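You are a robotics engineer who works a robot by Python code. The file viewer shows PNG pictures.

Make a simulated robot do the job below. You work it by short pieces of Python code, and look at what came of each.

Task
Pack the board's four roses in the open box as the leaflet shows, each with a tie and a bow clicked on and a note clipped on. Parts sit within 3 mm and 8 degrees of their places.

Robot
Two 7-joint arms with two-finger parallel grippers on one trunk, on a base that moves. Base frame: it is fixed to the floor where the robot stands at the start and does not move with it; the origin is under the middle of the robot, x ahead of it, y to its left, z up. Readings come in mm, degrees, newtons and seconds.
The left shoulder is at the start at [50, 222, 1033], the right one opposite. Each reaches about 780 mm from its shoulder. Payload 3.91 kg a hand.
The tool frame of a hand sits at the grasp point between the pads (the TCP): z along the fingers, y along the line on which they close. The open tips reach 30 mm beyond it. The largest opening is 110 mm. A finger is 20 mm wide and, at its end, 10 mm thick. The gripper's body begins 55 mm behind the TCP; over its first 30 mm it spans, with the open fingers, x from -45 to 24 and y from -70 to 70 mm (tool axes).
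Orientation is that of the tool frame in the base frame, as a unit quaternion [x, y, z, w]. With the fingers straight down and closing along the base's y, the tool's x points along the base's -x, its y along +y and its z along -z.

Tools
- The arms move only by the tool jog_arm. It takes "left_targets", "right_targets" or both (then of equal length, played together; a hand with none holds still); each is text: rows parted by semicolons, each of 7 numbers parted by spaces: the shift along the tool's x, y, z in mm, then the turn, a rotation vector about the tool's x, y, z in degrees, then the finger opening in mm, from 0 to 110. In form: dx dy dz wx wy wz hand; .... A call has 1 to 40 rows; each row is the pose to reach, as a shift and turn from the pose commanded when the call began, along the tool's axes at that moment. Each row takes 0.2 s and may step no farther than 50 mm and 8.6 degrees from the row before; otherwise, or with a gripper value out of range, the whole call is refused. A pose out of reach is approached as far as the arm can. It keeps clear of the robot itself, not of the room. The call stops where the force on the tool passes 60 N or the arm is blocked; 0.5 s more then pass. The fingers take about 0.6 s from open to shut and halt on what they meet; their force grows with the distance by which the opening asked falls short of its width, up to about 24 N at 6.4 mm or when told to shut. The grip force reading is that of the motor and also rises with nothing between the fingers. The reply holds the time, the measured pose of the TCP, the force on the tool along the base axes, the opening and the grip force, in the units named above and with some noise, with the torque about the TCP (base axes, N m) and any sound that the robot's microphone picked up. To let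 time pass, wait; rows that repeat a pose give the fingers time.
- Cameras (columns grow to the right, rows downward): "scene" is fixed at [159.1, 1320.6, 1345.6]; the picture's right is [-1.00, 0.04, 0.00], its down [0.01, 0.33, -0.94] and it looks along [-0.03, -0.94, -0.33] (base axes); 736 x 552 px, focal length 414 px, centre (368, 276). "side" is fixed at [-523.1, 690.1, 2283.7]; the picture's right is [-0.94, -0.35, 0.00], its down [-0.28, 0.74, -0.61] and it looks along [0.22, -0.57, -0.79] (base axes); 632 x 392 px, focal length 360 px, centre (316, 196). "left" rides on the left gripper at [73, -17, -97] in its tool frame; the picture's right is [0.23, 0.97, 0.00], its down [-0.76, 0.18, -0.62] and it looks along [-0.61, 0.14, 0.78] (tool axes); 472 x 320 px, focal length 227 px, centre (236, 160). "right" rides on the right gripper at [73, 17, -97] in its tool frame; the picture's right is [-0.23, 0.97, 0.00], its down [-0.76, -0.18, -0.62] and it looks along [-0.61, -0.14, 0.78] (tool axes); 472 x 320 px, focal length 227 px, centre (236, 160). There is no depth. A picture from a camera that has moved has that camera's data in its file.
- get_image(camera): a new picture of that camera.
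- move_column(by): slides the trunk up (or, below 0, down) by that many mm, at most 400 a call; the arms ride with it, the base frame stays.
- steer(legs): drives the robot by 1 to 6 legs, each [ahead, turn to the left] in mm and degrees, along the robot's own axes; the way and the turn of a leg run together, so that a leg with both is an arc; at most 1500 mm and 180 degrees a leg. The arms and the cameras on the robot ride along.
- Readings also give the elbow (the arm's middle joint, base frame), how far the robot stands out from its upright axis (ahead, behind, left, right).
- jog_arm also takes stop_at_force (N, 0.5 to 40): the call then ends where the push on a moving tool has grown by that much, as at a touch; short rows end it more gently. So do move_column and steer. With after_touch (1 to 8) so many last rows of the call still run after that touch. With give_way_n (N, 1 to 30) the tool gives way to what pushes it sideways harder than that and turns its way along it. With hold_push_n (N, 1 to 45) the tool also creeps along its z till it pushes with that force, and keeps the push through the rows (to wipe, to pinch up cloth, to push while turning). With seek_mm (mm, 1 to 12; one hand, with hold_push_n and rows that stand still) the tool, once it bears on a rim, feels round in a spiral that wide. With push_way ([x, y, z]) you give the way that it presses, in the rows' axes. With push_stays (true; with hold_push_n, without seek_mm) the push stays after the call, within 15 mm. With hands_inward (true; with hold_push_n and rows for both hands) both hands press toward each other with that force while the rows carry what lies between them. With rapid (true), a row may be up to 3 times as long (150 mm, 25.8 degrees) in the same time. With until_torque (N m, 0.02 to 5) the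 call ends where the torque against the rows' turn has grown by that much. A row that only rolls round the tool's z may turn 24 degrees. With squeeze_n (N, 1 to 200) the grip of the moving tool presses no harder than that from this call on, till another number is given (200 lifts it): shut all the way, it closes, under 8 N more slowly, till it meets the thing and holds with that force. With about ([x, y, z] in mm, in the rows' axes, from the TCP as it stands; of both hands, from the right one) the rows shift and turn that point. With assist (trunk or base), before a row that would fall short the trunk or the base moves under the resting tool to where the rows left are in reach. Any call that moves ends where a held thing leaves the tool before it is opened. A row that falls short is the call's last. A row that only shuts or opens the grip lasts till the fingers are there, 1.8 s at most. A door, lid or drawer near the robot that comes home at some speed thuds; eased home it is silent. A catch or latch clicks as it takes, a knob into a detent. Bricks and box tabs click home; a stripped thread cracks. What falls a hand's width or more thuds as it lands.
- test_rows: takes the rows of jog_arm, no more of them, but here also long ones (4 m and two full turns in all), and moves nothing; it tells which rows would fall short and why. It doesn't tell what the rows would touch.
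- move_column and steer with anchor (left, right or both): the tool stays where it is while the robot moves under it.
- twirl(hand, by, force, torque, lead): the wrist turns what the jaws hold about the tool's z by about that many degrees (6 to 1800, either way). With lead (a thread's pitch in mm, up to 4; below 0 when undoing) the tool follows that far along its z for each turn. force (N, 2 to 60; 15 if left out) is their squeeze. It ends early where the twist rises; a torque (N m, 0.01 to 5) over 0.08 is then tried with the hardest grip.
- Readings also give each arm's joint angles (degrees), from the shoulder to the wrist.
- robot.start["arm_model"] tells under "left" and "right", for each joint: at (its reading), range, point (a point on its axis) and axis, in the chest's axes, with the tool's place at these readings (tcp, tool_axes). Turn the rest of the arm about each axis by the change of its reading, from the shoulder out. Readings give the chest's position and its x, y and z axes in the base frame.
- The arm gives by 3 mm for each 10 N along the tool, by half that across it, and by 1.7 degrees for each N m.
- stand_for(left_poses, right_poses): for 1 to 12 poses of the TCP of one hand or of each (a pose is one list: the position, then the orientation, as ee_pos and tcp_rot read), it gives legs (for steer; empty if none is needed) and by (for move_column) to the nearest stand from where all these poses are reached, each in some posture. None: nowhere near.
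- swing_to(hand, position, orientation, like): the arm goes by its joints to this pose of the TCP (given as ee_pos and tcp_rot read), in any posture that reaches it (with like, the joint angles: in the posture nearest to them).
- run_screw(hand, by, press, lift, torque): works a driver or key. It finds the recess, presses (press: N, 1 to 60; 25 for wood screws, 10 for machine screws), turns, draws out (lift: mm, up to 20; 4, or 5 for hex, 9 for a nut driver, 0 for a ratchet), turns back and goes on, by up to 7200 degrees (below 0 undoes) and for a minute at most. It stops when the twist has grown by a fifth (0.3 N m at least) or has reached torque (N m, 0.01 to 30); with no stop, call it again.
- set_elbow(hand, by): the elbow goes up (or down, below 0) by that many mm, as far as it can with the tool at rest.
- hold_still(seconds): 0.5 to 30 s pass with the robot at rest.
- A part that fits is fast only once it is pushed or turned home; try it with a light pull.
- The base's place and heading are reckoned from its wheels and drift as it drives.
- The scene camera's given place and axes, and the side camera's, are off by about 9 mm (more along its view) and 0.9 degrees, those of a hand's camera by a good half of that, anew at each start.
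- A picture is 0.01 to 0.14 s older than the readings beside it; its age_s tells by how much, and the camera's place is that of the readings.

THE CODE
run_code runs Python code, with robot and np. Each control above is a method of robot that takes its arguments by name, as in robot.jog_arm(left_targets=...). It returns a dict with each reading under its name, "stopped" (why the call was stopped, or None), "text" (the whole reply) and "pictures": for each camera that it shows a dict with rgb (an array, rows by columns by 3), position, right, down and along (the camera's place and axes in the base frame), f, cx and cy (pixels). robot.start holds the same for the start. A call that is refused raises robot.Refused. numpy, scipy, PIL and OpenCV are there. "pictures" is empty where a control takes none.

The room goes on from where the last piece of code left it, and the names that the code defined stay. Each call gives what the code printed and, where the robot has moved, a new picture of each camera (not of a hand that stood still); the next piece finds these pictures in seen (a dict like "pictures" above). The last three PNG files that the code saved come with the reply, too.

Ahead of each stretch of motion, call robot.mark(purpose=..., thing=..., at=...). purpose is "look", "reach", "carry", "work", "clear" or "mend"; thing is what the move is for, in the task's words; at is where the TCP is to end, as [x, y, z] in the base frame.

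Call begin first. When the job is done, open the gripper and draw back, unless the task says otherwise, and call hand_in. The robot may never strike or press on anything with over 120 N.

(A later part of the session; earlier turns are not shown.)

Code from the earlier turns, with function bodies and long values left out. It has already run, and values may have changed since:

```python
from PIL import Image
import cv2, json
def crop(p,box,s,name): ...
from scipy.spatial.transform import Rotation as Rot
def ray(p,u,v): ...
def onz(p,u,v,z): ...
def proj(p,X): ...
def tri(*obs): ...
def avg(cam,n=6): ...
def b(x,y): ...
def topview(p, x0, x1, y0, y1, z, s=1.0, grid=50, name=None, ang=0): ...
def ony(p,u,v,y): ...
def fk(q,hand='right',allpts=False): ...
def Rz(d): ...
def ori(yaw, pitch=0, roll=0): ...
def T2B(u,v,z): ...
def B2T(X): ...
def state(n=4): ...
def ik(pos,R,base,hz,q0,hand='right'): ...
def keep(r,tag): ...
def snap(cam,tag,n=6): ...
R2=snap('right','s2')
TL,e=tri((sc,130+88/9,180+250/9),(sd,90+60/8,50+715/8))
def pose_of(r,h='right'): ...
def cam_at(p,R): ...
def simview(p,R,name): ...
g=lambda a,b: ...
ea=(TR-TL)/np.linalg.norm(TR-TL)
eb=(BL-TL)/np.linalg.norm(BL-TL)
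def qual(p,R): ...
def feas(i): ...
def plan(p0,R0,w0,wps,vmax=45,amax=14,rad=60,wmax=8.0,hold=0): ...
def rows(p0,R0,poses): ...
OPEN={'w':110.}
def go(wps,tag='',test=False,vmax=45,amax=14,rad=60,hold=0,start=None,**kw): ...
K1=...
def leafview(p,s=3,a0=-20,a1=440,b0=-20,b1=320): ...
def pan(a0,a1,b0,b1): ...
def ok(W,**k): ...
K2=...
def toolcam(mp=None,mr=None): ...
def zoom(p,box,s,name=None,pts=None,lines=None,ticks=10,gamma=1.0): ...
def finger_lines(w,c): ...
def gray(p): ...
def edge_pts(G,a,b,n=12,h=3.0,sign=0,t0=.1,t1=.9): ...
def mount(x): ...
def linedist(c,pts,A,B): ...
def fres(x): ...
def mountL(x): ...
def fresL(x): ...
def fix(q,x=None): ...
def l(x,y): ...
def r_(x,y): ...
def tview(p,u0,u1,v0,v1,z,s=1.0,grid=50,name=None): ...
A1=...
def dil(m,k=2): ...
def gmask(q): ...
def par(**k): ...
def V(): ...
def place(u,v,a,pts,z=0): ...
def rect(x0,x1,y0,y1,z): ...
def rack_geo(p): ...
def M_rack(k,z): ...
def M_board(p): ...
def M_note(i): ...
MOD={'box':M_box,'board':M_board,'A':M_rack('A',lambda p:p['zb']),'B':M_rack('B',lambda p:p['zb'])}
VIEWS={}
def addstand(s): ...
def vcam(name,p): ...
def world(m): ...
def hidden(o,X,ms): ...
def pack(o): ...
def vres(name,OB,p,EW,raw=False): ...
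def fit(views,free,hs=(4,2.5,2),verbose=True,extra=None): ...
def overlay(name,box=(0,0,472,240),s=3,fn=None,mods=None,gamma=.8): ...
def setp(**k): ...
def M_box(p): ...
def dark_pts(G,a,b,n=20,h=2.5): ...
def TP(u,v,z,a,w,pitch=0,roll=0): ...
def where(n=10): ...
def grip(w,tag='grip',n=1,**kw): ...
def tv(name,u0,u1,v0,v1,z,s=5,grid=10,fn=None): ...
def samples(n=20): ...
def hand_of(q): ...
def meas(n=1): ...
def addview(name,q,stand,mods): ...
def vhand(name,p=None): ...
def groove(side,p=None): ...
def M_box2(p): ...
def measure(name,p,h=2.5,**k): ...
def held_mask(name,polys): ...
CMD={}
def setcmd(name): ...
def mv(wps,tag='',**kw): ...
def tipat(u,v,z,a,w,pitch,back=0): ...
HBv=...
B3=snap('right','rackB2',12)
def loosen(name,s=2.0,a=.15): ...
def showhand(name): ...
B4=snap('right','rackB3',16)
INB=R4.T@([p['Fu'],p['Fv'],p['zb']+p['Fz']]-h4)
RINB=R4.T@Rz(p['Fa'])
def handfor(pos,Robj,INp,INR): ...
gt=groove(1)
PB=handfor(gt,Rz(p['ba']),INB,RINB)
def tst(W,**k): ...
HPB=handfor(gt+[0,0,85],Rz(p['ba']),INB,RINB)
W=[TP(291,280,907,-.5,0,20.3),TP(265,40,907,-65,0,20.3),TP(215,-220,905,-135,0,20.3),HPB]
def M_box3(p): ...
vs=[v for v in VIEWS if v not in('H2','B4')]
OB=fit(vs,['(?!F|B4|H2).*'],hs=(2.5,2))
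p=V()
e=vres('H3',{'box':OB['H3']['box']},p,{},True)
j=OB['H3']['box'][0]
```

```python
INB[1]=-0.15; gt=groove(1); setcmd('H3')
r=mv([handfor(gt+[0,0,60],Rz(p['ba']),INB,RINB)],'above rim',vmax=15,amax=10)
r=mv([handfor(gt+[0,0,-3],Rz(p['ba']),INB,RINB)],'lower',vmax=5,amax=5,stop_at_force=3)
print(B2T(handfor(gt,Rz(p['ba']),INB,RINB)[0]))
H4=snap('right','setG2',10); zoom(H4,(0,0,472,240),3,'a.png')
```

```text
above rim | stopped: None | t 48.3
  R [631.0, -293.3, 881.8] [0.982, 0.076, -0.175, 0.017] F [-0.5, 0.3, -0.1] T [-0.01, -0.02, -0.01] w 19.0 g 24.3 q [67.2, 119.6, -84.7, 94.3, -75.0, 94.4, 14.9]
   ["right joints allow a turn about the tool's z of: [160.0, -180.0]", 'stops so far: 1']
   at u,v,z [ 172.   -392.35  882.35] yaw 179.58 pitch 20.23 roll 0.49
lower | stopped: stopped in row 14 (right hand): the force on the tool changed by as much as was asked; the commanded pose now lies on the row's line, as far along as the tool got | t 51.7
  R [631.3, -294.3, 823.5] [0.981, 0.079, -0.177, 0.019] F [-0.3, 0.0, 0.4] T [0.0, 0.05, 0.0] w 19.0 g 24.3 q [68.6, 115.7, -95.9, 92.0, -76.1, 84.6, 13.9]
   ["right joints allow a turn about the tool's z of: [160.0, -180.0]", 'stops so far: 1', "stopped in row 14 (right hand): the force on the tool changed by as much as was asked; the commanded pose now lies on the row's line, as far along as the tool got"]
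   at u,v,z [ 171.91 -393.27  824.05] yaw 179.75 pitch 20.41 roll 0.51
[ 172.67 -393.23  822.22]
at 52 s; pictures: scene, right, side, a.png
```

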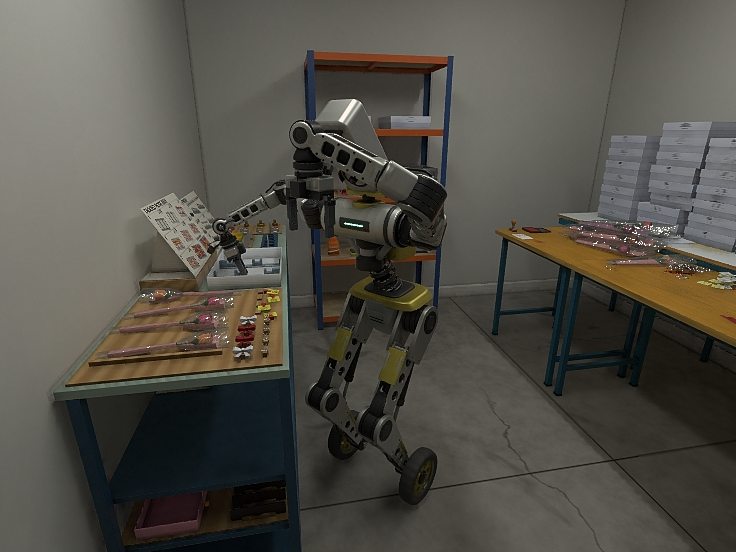

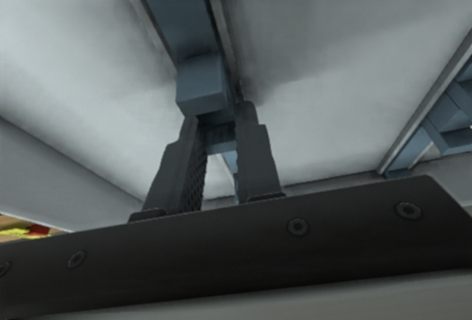

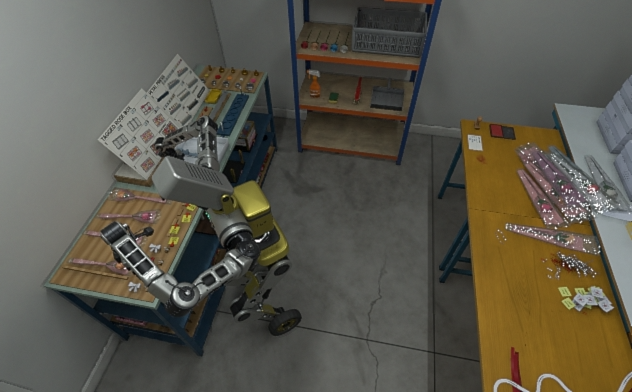

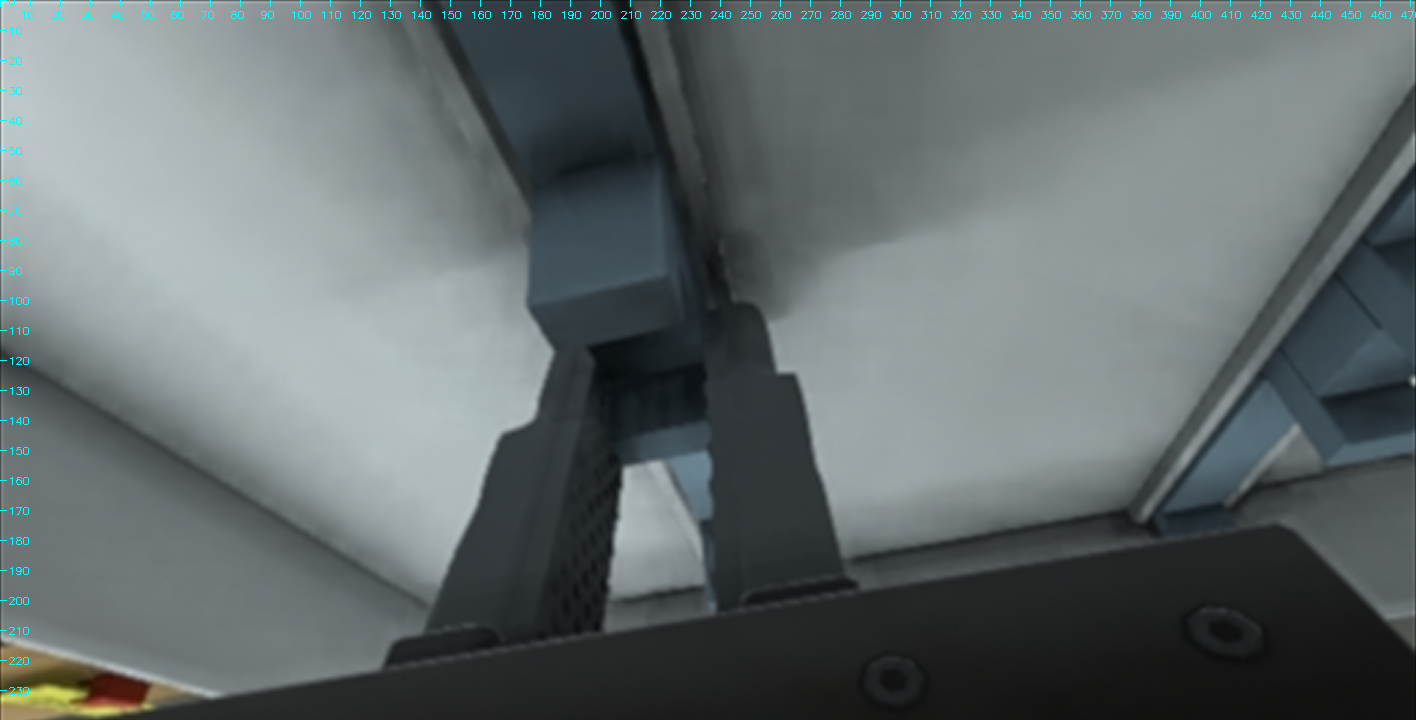

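```python
def rect_above(K,corn0,s=3.0,pad=15):
    # corn0: box corners TL,TR,BR,BL in leaflet mm; refine on the dark outline
    uv=proj(K,np.array([TL+a*ea+b*eb for a,b in corn0])); G=gray(K); Ls=[]
    for i in range(4):
        pts=dark_pts(G,uv[i],uv[(i+1)%4],24,1.8); okk=np.ones(len(pts),bool)
        for it in range(3):
            c0=pts[okk].mean(0); vt=np.linalg.svd(pts[okk]-c0)[2]; e=(pts-c0)@vt[1]; okk=np.abs(e)<max(.25,1.5*np.median(np.abs(e)))
        Ls.append(np.r_[vt[1],-vt[1]@c0])
    cs=[np.cross(Ls[i-1],Ls[i]) for i in range(4)]; cs=np.array([c[:2]/c[2] for c in cs])
    a,b=198.3,133.7
    Hm=cv2.getPerspectiveTransform(np.float32([[-a,-b],[a,-b],[a,b],[-a,b]]),np.float32(cs))
    xs=np.arange(-210,210,1/s)+.5/s; ys=np.arange(-145,145,1/s)+.5/s; X,Y=np.meshgrid(xs,ys)
    m=cv2.perspectiveTransform(np.stack([X,Y],-1).astype(np.float32),Hm)
    return cv2.remap(K['rgb'],m[...,0]-.5,m[...,1]-.5,cv2.INTER_LANCZOS4).astype(float),Hm
F1,Hm1=rect_above(K1,[(304.6,213.0),(403.6,211.3),(404,278.5),(304.8,280)])
F2,Hm2=rect_above(K2,[(305.3,211.8),(405,210.3),(405.8,277),(305.5,278.7)])
FA=(F1+F2)/2; FS=(FA+FA[::-1,::-1])/2
def lab(im):
    im=np.clip(im*1.25,0,255).astype(np.uint8).copy()
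    for x in range(-200,201,20):
        cv2.line(im,(int((x+210)*3),0),(int((x+210)*3),12),(0,255,255),1); cv2.putText(im,str(x),(int((x+210)*3)-12,24),0,.4,(0,255,255),1)
        for y in range(-120,121,20): cv2.circle(im,(int((x+210)*3),int((y+145)*3)),1,(0,255,255),-1)
    return im
Image.fromarray(lab(F1)).save('a.png'); Image.fromarray(lab(F2)).save('b.png'); Image.fromarray(lab(FS)).save('c.png')
```

```text
at 52 s; pictures: a.png, b.png, c.png
```

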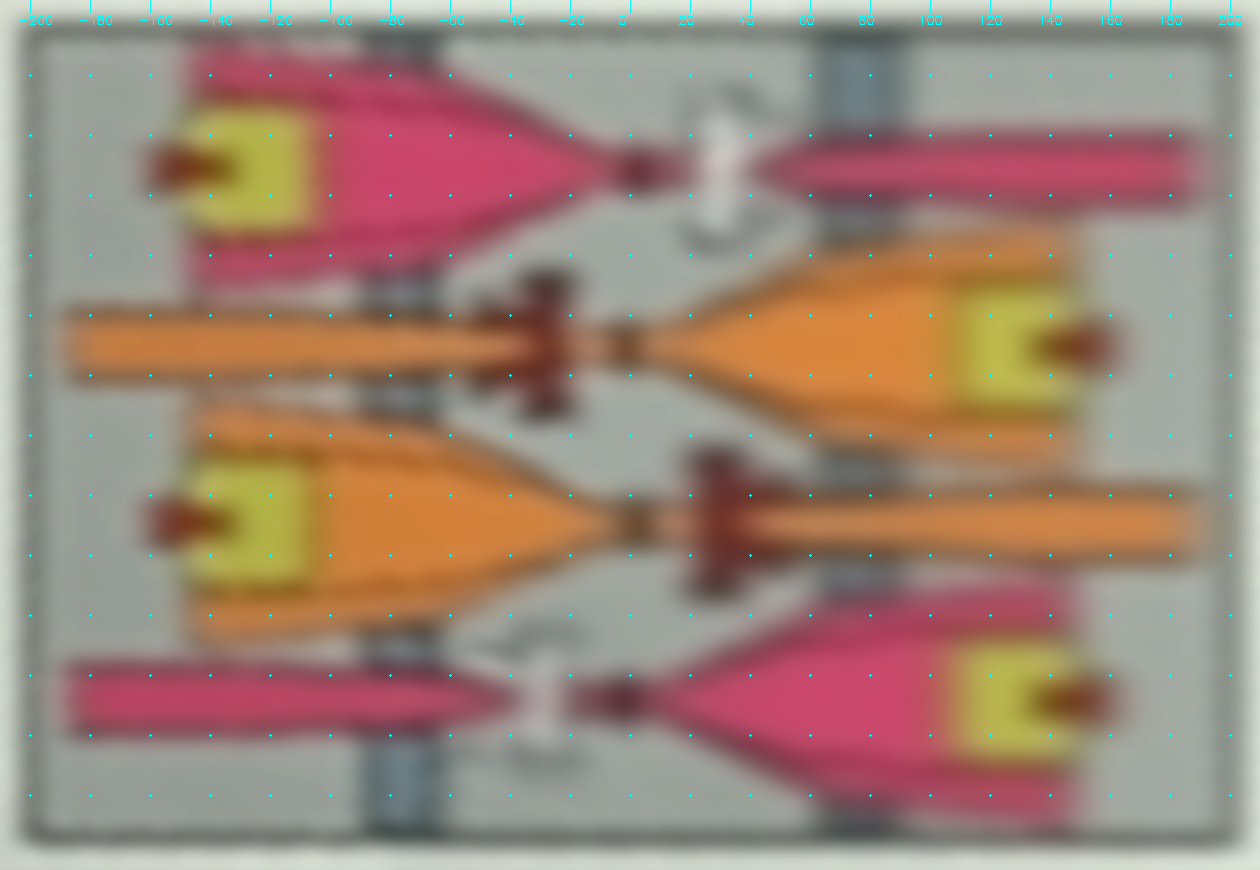

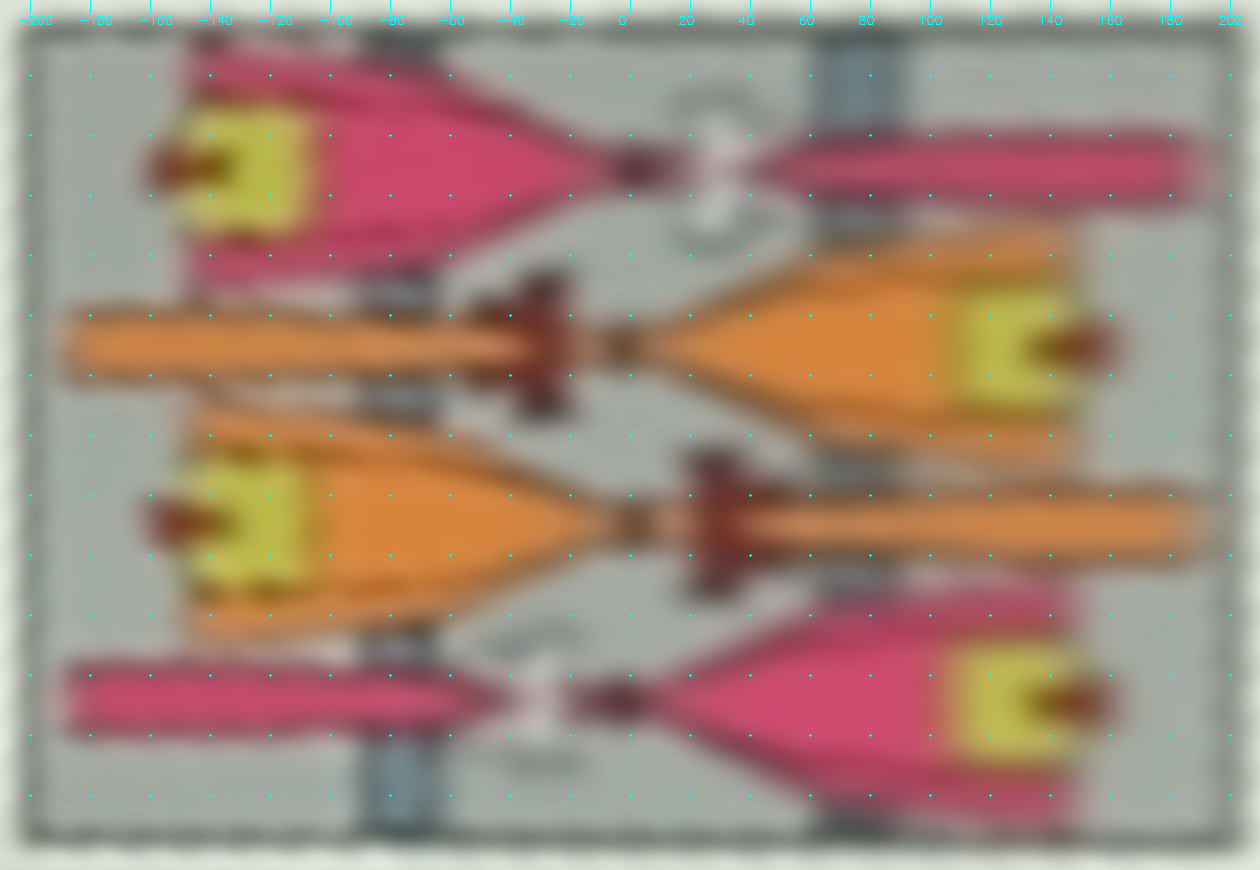

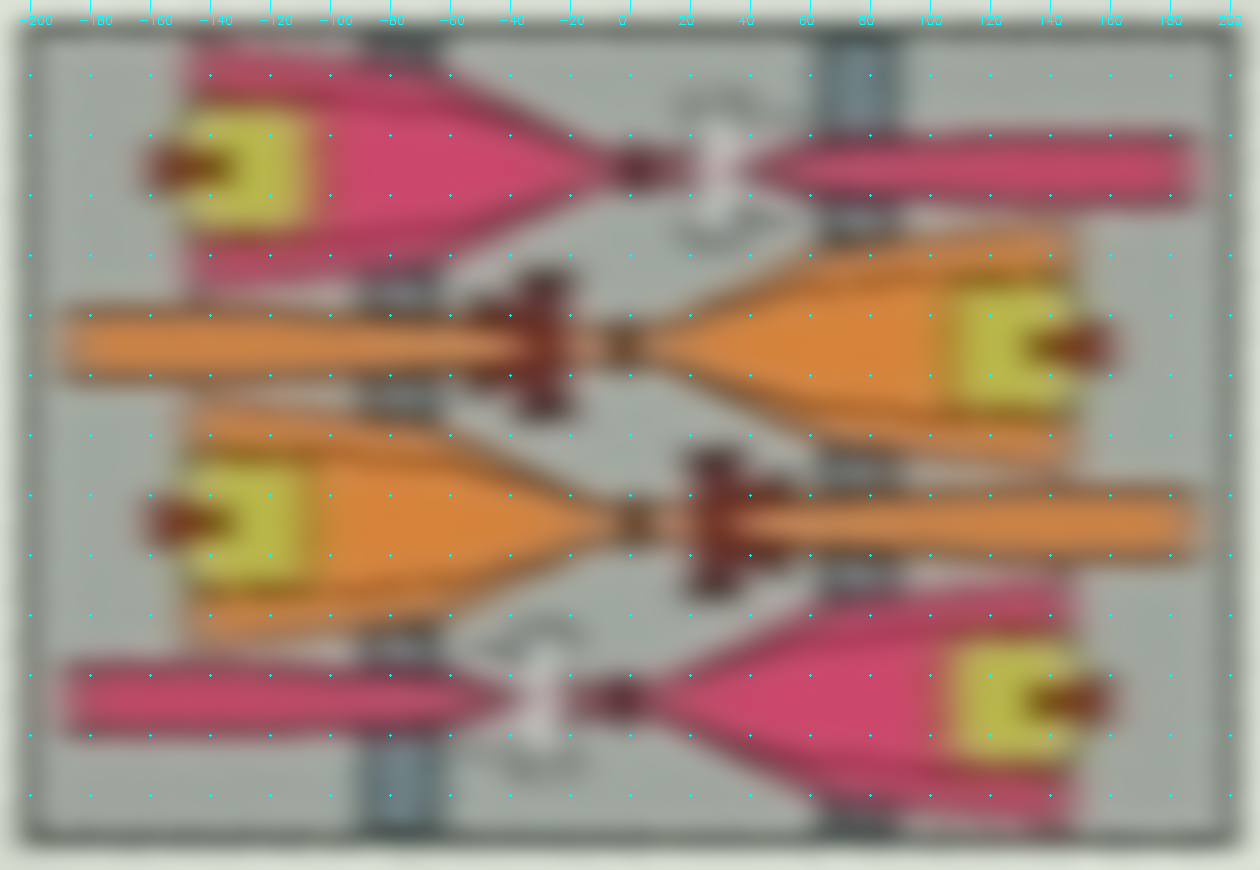

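```python
import matplotlib; matplotlib.use('Agg'); import matplotlib.pyplot as plt
xs=np.arange(-210,210,1/3)+.5/3; ys=np.arange(-145,145,1/3)+.5/3
Yl=FS@np.array([.299,.587,.114])
def prof(y,dy=2,im=None,flip=False):
    im=Yl if im is None else im; v=im[np.abs(ys-y)<=dy].mean(0); return v[::-1] if flip else v
fig,ax=plt.subplots(4,1,figsize=(15,13))
ax[0].plot(xs,prof(-88.5),label='lane1 axis');ax[0].plot(xs,prof(29.5),label='lane3 axis')
ax[1].plot(xs,(prof(-88.5-14)+prof(-88.5+14))/2,label='lane1 +-14');ax[1].plot(xs,(prof(29.5-14)+prof(29.5+14))/2,label='lane3 +-14')
ax[2].plot(xs,(prof(-88.5-31)+prof(-88.5+31))/2,label='lane1 +-31');ax[2].plot(xs,(prof(29.5-21)+prof(29.5+21))/2,label='lane3 +-21');ax[2].plot(xs,prof(-120,5),label='y=-120')
ax[3].plot(ys,Yl[:,np.abs(xs-170)<8].mean(1),label='x=170');ax[3].plot(ys,Yl[:,np.abs(xs-2)<2].mean(1),label='x=2')
for a_ in ax: a_.legend();a_.set_xticks(np.arange(-210,211,10));a_.grid();a_.tick_params(labelsize=7)
plt.tight_layout();plt.savefig('a.png',dpi=95);plt.close()
```

```text
Traceback (most recent call last):
  File "code49", line 2, in <module>
    import matplotlib; matplotlib.use('Agg'); import matplotlib.pyplot as plt
    ^^^^^^^^^^^^^^^^^
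ModuleNotFoundError: No module named 'matplotlib'
at 52 s; pictures: none, as the robot has not moved
```

```python
xs=np.arange(-210,210,1/3)+.5/3; ys=np.arange(-145,145,1/3)+.5/3
Yl=FS@np.array([.299,.587,.114])
def prof(y,dy=2,im=None): im=Yl if im is None else im; return im[np.abs(ys-y)<=dy].mean(0)
def plot(curves,x0,x1,y0,y1,W=1400,H=300,step=10):
    im=np.full((H,W,3),255,np.uint8)
    for x in np.arange(np.ceil(x0/step)*step,x1,step):
        c=int((x-x0)/(x1-x0)*W); cv2.line(im,(c,0),(c,H),(215,215,215),1); cv2.putText(im,'%g'%x,(c-12,H-4),0,.33,(0,0,0),1)
    for (x,y),col in zip(curves,[(220,0,0),(0,0,220),(0,150,0),(0,0,0)]):
        cv2.polylines(im,[np.int32(np.c_[(x-x0)/(x1-x0)*W,H-(y-y0)/(y1-y0)*H]*16)],False,col,1,cv2.LINE_AA,4)
    return im
pm=lambda y,d:(prof(y-d)+prof(y+d))/2
Image.fromarray(np.vstack([plot([(xs,prof(-88.5)),(xs,prof(29.5))],-210,210,30,170),plot([(xs,pm(-88.5,14)),(xs,pm(29.5,14))],-210,210,30,170),
 plot([(xs,pm(-88.5,31)),(xs,pm(29.5,21)),(xs,prof(-120,5))],-210,210,30,170),plot([(ys,Yl[:,np.abs(xs-170)<8].mean(1)),(ys,Yl[:,np.abs(xs-2)<2].mean(1))],-145,145,30,170)])).save('a.png')
zoom(HBv,(0,0,230,200),6,'b.png'); zoom(B3,(0,0,230,240),5,'c.png')
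```

```text
at 52 s; pictures: a.png, b.png, c.png
```

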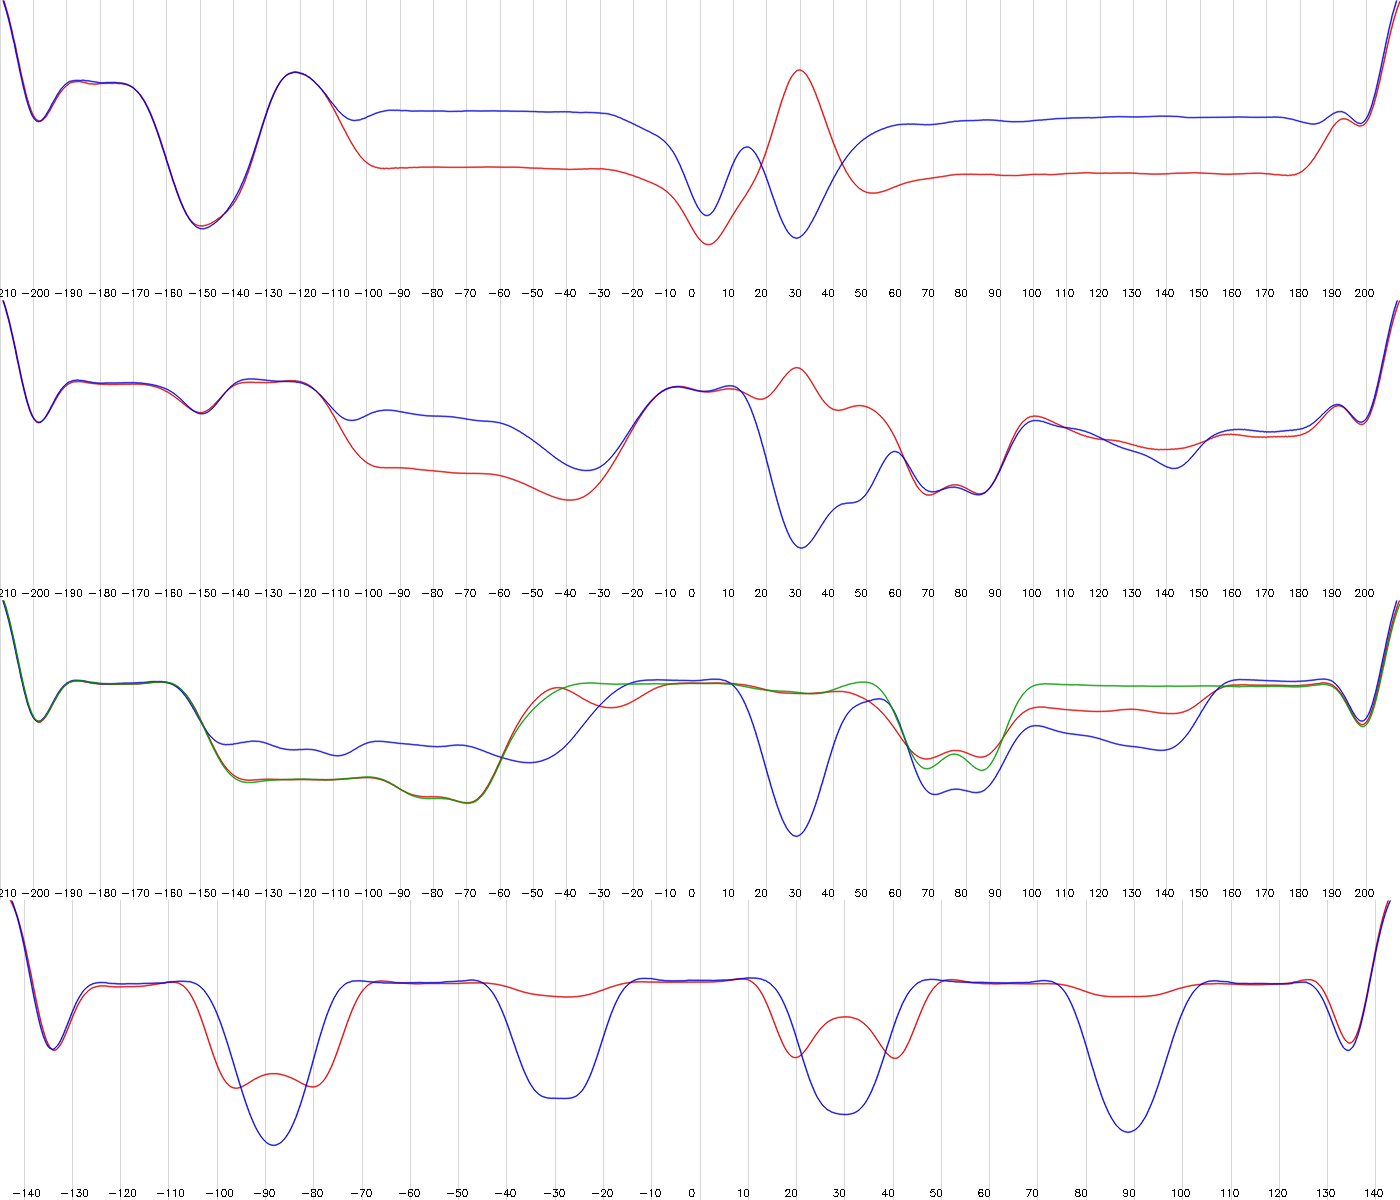

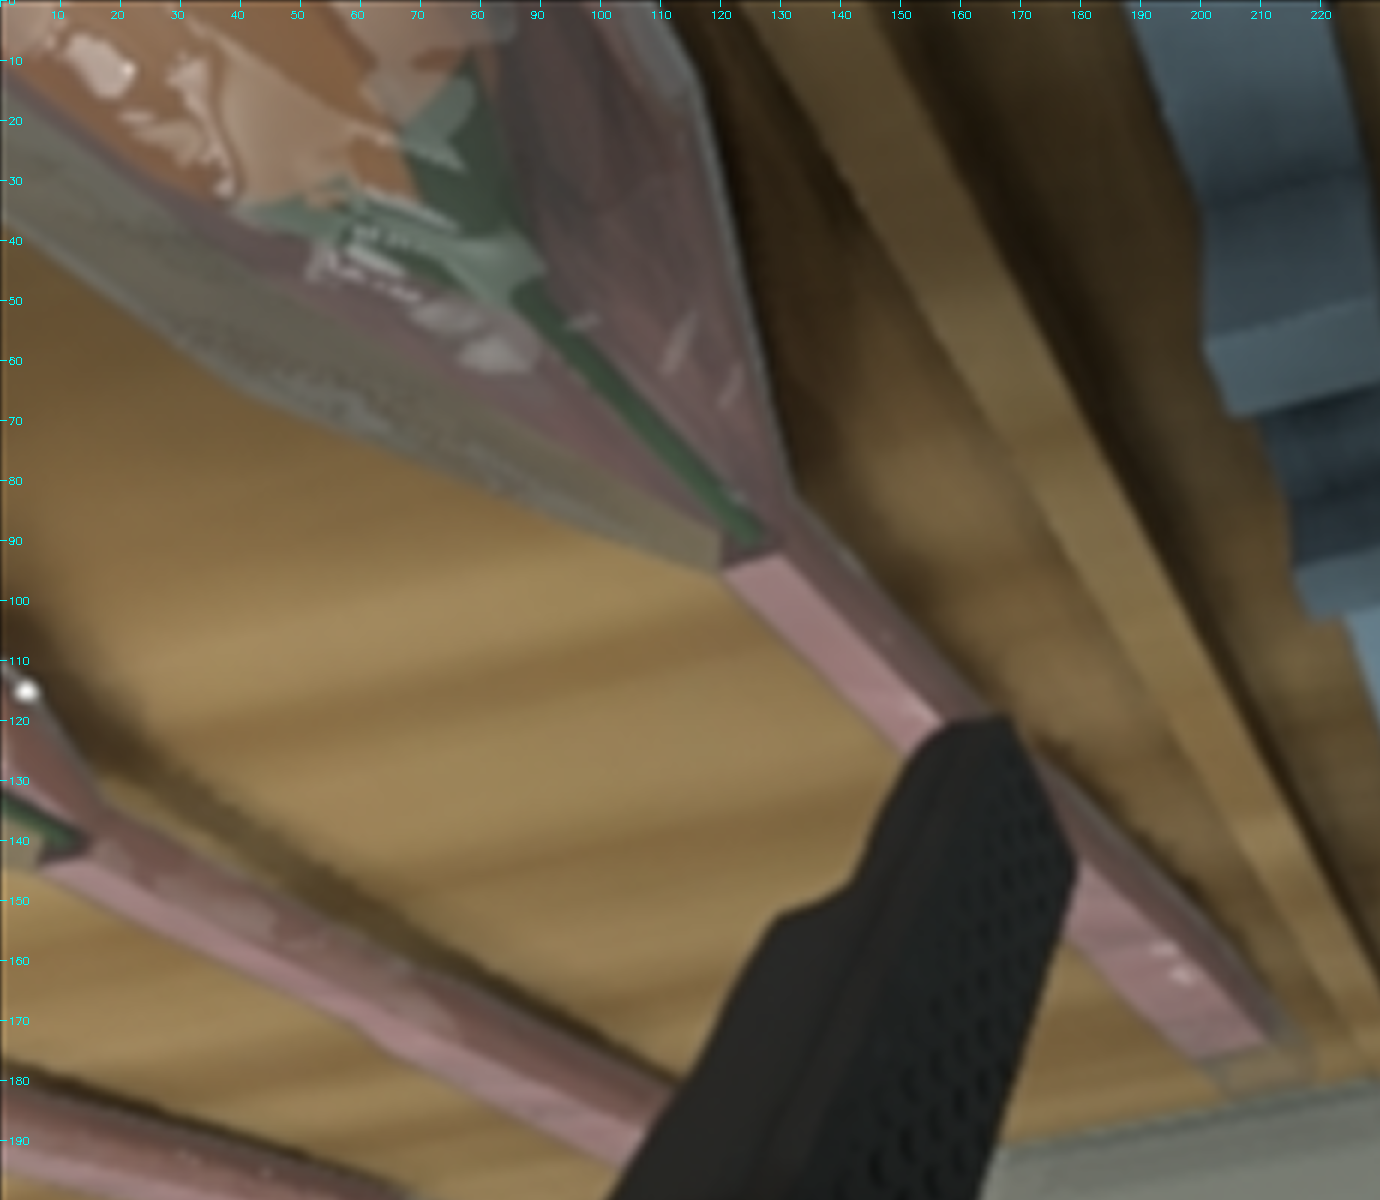

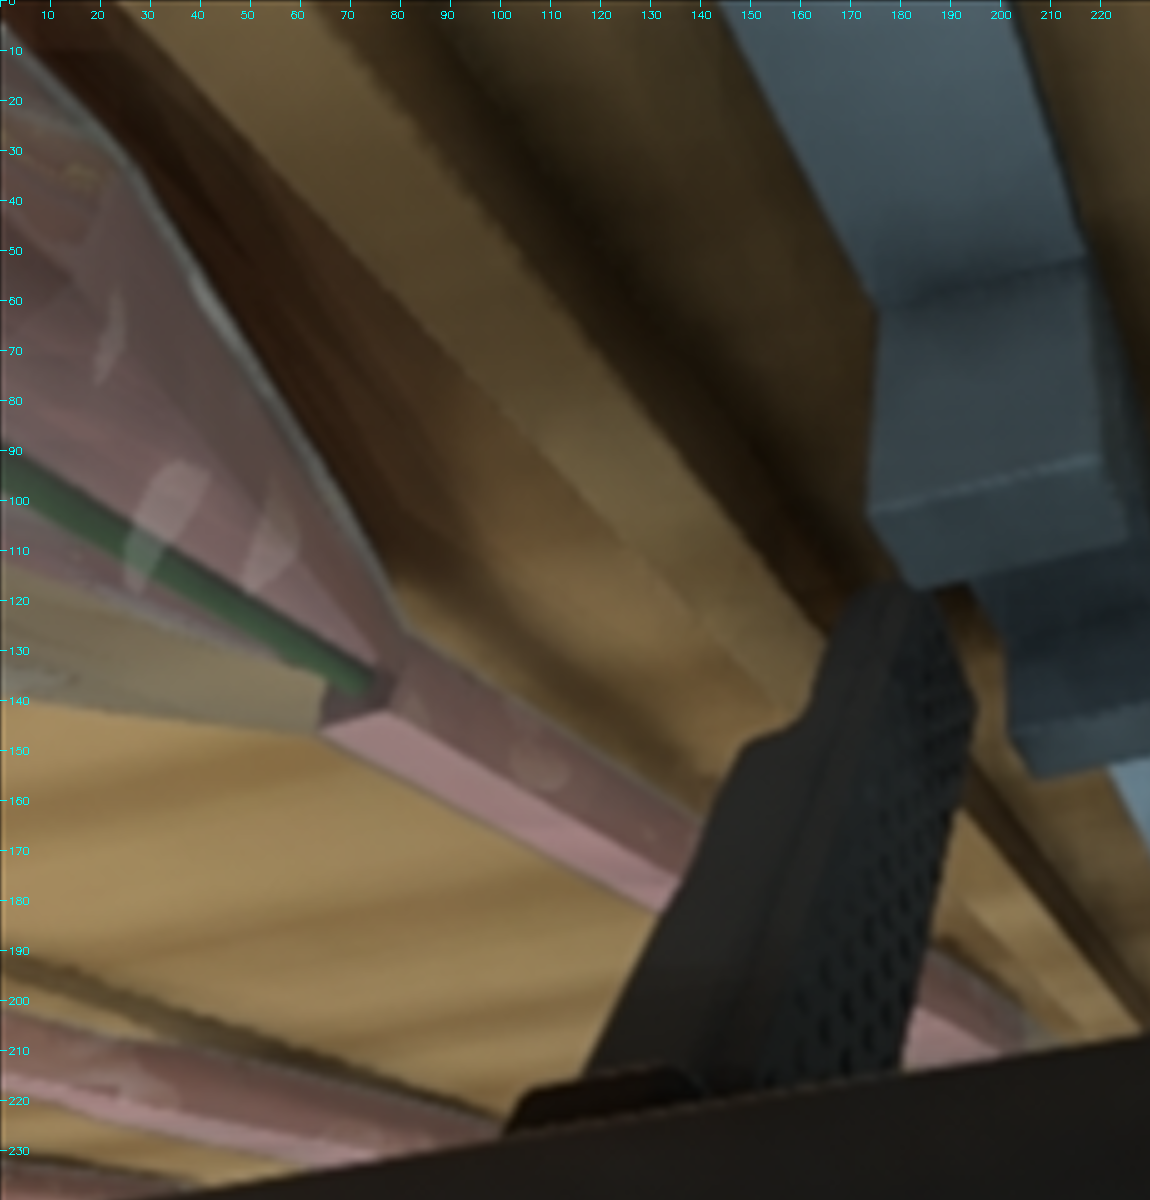

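```python
p=V(); c2,c3=vcam('B2',p),vcam('B3',p)
for nm,a_,b_ in [('neckL',(120.3,95.2),(64.3,146.2)),('neckR',(130,92.2),(77.8,141.8)),('filmBR',(132,82.5),(80.5,125.5)),('knee',(115.5,13),(26,31))]:
    print(nm,tri((c2,*a_),(c3,*b_)))
for z in (798,801,804): print(z,onz(c2,199,176.5,z),onz(c2,211.5,174.5,z))
zoom(R2,(50,0,180,160),8,'a.png',gamma=.8)
zoom(A1,(255,0,472,170),6,'b.png',gamma=.8)
s=avg('scene'); zoom(s,(85,285,245,365),9,'c.png',gamma=.8)
```

```text
neckL (array([287.22, 196.38, 806.8 ]), [0.3, 0.3])
neckR (array([287.2 , 204.8 , 806.01]), [0.2, 0.2])
filmBR (array([285.11, 206.02, 796.7 ]), [0.2, 0.2])
knee (array([236.36, 226.85, 796.41]), [0.2, 0.2])
798 [454.99 200.82 798.  ] [455.95 219.36 798.  ]
801 [449.76 202.75 801.  ] [450.7  220.94 801.  ]
804 [444.54 204.69 804.  ] [445.46 222.52 804.  ]
at 52 s; pictures: a.png, b.png, c.png
```

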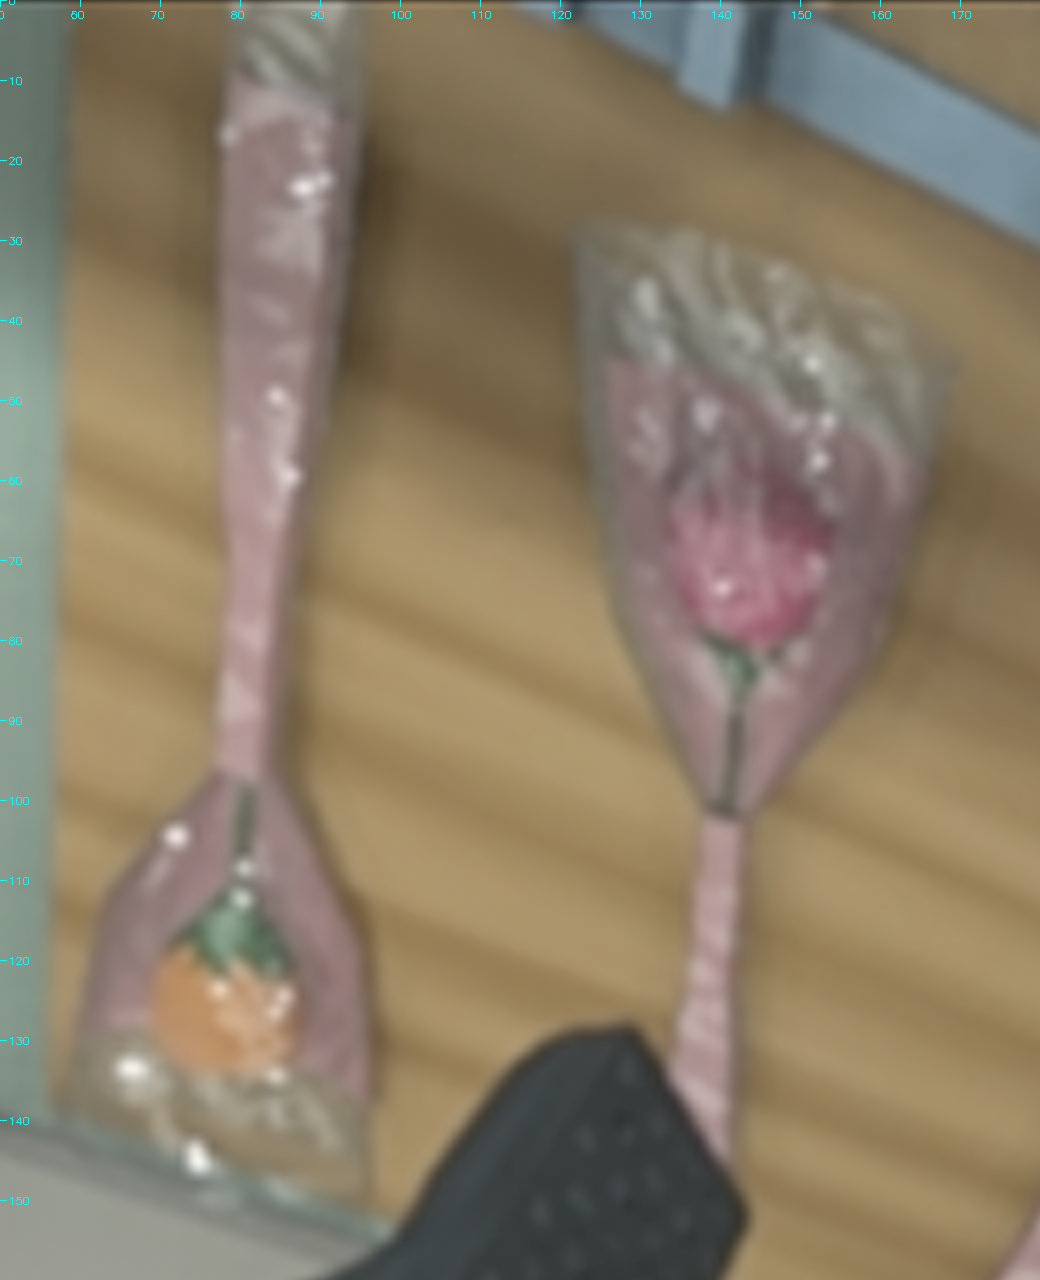

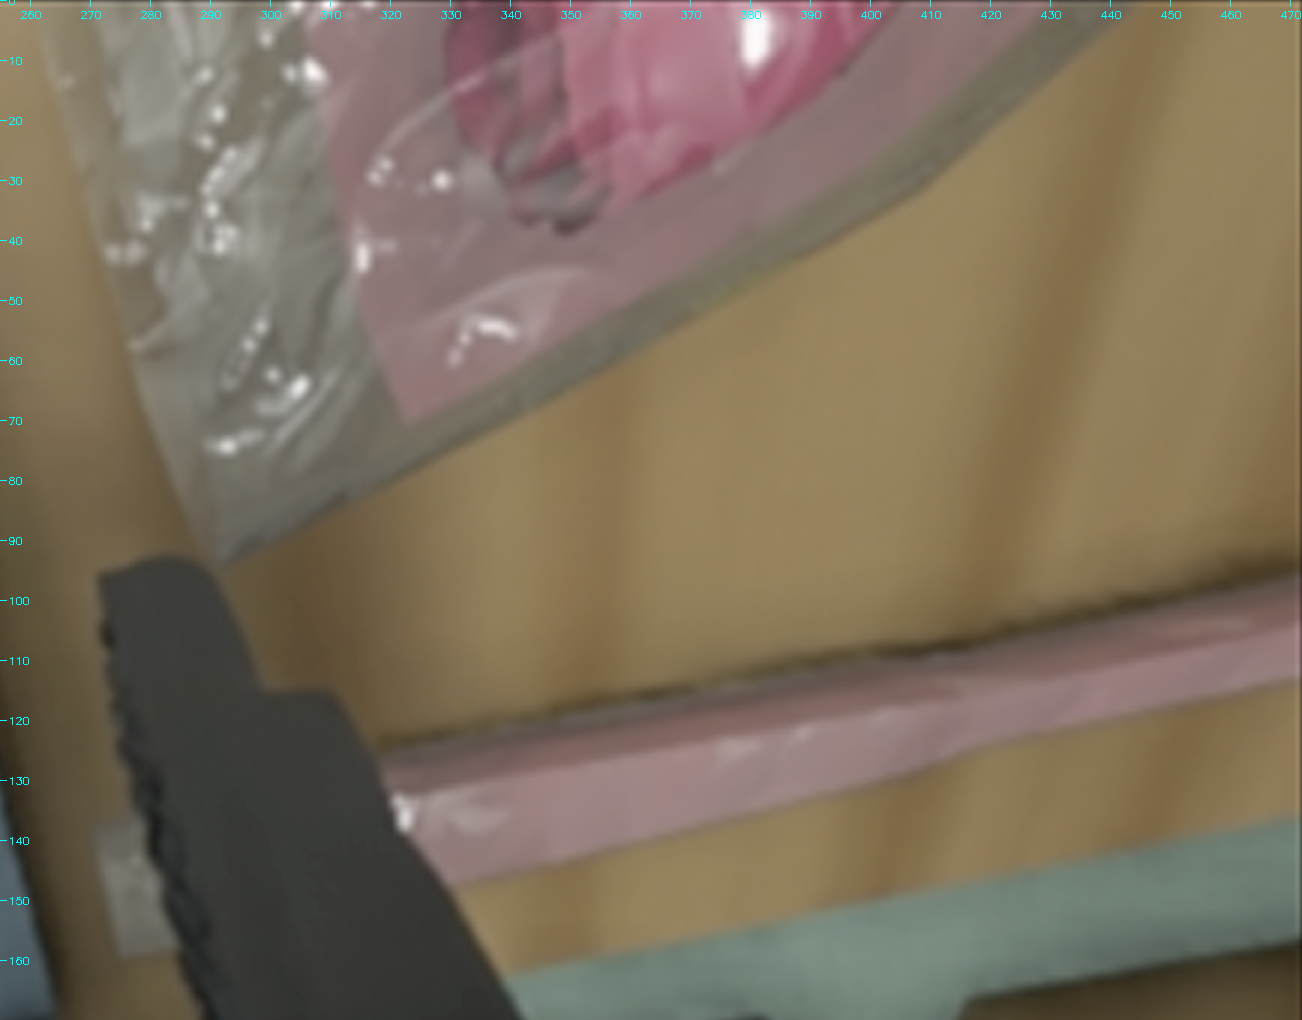

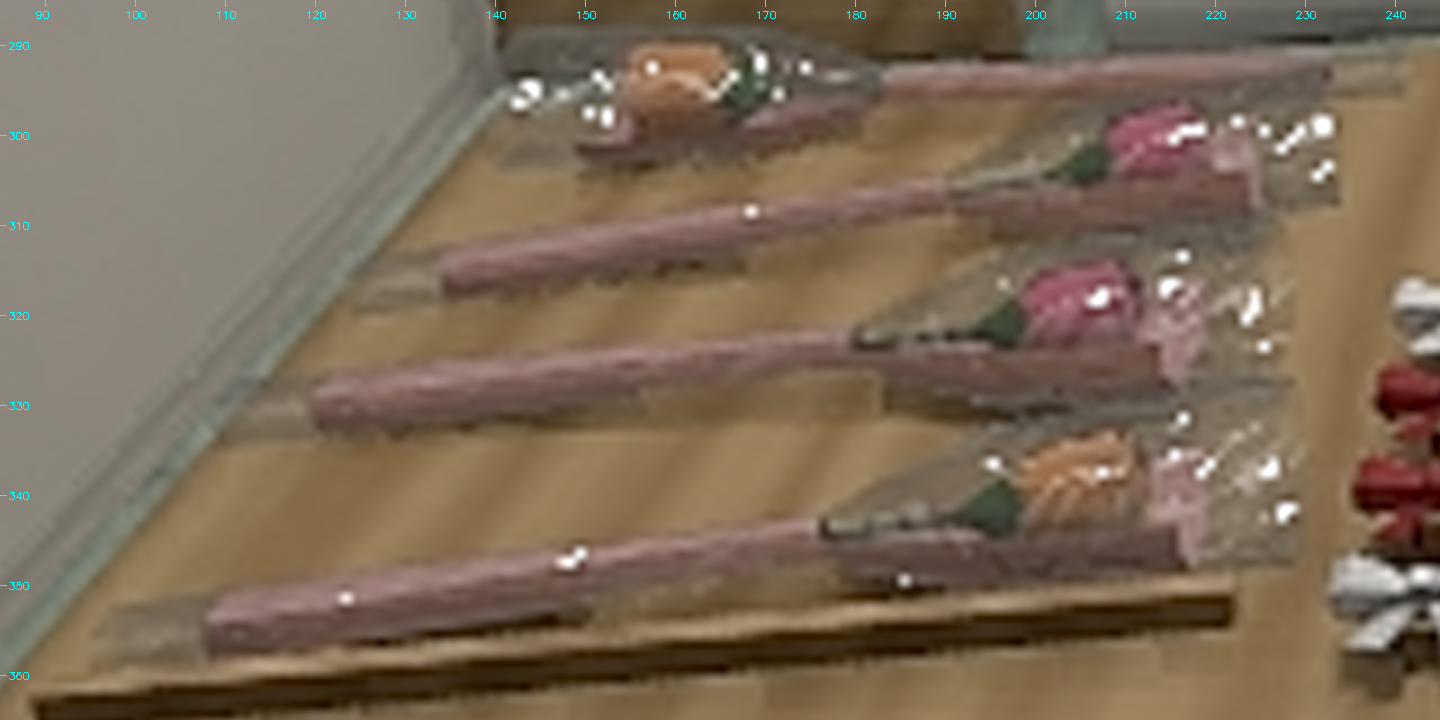

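```python
par(ra0=(4.3,.7),rx1=(45,10),rxe=(163,6),rwe=(9.3,1.5),rhe=(6,2),rtilt=(3,1),rz=(802,1.5),rxk=(-60,8),rwk=(31,3),rxm=(-143,5),rwm=(41,3),rzw=(0,5),rtk=(17,4),rtm=(22,4),rhk=(20,3),rhm=(24,3),rxf=(186,5))
def rose_geo(p,full=True):
    a,x1,xe,we,he=p['ra0'],p['rx1'],p['rxe'],p['rwe'],p['rhe']; ed=[];side=[]
    for s in(-1,1):
        ed+=[([0,s*a,a],[x1,s*a,a]),([x1,s*a,a],[xe,s*we,he])]; side+=[None,None]
    ed+=[([0,-a,a],[0,a,a]),([xe,-we,he],[xe,we,he])]; side+=[None,None]
    if full:
        for s in(-1,1):
            ed+=[([-1,s*5,0],[p['rxk'],s*p['rwk'],p['rzw']]),([p['rxk'],s*p['rwk'],p['rzw']],[p['rxm'],s*p['rwm'],p['rzw']])]; side+=[None,None]
    return ed,side
def M_rose(k,full=True):
    def f(p):
        ed,side=rose_geo(p,full); t=p.get(k+'t',p['rtilt']); z=p.get(k+'z',p['rz'])
        return dict(pose=(p[k+'u'],p[k+'v'],p[k+'a'],z,Rot.from_euler('YX',[t,p.get(k+'r',0)],degrees=True).as_matrix()),ed=ed,bx=[])
    return f
p=V(); cR=vcam('R2',p); cL=vcam('L1',p)
for nm,nk,en in [('r4',(80.3,97.3),(87,11)),('r3',(140.7,102.3),None),('r2',(196.5,126.5),(172.3,172.5)),('r1',(252,142),(225,185))]:
    print(nm,onz(cR,*nk,806.5),onz(cR,*en,799) if en else '')
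print(onz(cL,272,185,799),onz(cL,259,139.5,806.5))
```

```text
r4 [ 353.45 -181.23  806.5 ] [ 184.74 -188.28  799.  ]
r3 [306.37 -65.88 806.5 ] 
r2 [307.25  62.84 806.5 ] [478.21  58.27 799.  ]
r1 [285.68 199.97 806.5 ] [455.96 209.19 799.  ]
[464.95 -47.86 799.  ] [305.55 -66.25 806.5 ]
at 52 s; pictures: none, as the robot has not moved
```

```python
for k,(u,v,a) in dict(r1=(287,200.5,3.1),r2=(307.3,62.8,-1.5),r3=(306.2,-66,6.5),r4=(353.5,-181.2,182.4)).items():
    par(**{k+'u':(u,3),k+'v':(v,3),k+'a':(a,2)}); MOD[k]=M_rose(k,False)
for v,ms in dict(B2=['r1','r2','r3'],B3=['r1','r2'],R2=['r1','r2','r3','r4'],L1=['r1','r2','r3','r4'],A1=['r4'],L2=['r1'],R1=['r3','r4']).items():
    VIEWS[v]['mods']=[m for m in VIEWS[v]['mods'] if m[0]!='r']+ms
OB=fit(['B2','B3','R2','L1','A1','L2','R1'],['r[1-4][uva]','ra0','rx1','rxe','rwe','rhe','rtilt','rz'],hs=(3,2,2))
for k in('r1','r2','r3','r4'): MOD[k+'F']=M_rose(k,True)
overlay('B2',fn='a.png',box=(0,0,240,230),s=5,mods=['r1F','r2F','r3F']); overlay('R2',fn='b.png',box=(50,0,310,200),s=5,mods=['r1F','r2F','r3F','r4F']); overlay('A1',fn='c.png',box=(250,0,472,180),s=6,mods=['r3F','r4F'])
```

```text
ra0=4.77(0.07) rx1=41.69(3.61) rxe=165.83(0.58) rwe=11.65(0.21) rhe=6.12(0.95) rtilt=3.14(0.34) rz=802.87(0.20) r1u=285.79(0.24) r1v=201.46(0.16) r1a=3.37(0.13) r2u=308.37(0.41) r2v=62.81(0.32) r2a=-1.00(0.28) r3u=306.42(0.52) r3v=-66.20(0.27) r3a=8.04(0.20) r4u=352.61(0.62) r4v=-181.82(0.21) r4a=183.06(0.14)
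  B2 262 med|e| 0.19 [-1.25 -0.3  -0.55 -0.01  0.    0.02]
  B3 188 med|e| 0.16 [-1.15 -0.81 -0.77  0.03 -0.04 -0.03]
  R2 329 med|e| 0.16 [-0.37 -0.3   0.32  0.07  0.02  0.04]
  L1 587 med|e| 0.12 [-0.12 -0.44  0.11 -0.02 -0.01 -0.01]
  A1 331 med|e| 0.10 [ 0.29  1.05 -0.95  0.01 -0.   -0.03]
  L2 69 med|e| 0.12 [-0.   -0.6  -0.13 -0.05  0.   -0.01]
  R1 346 med|e| 0.14 [ 0.1   0.4   0.22  0.07 -0.05  0.03]
at 52 s; pictures: a.png, b.png, c.png
```

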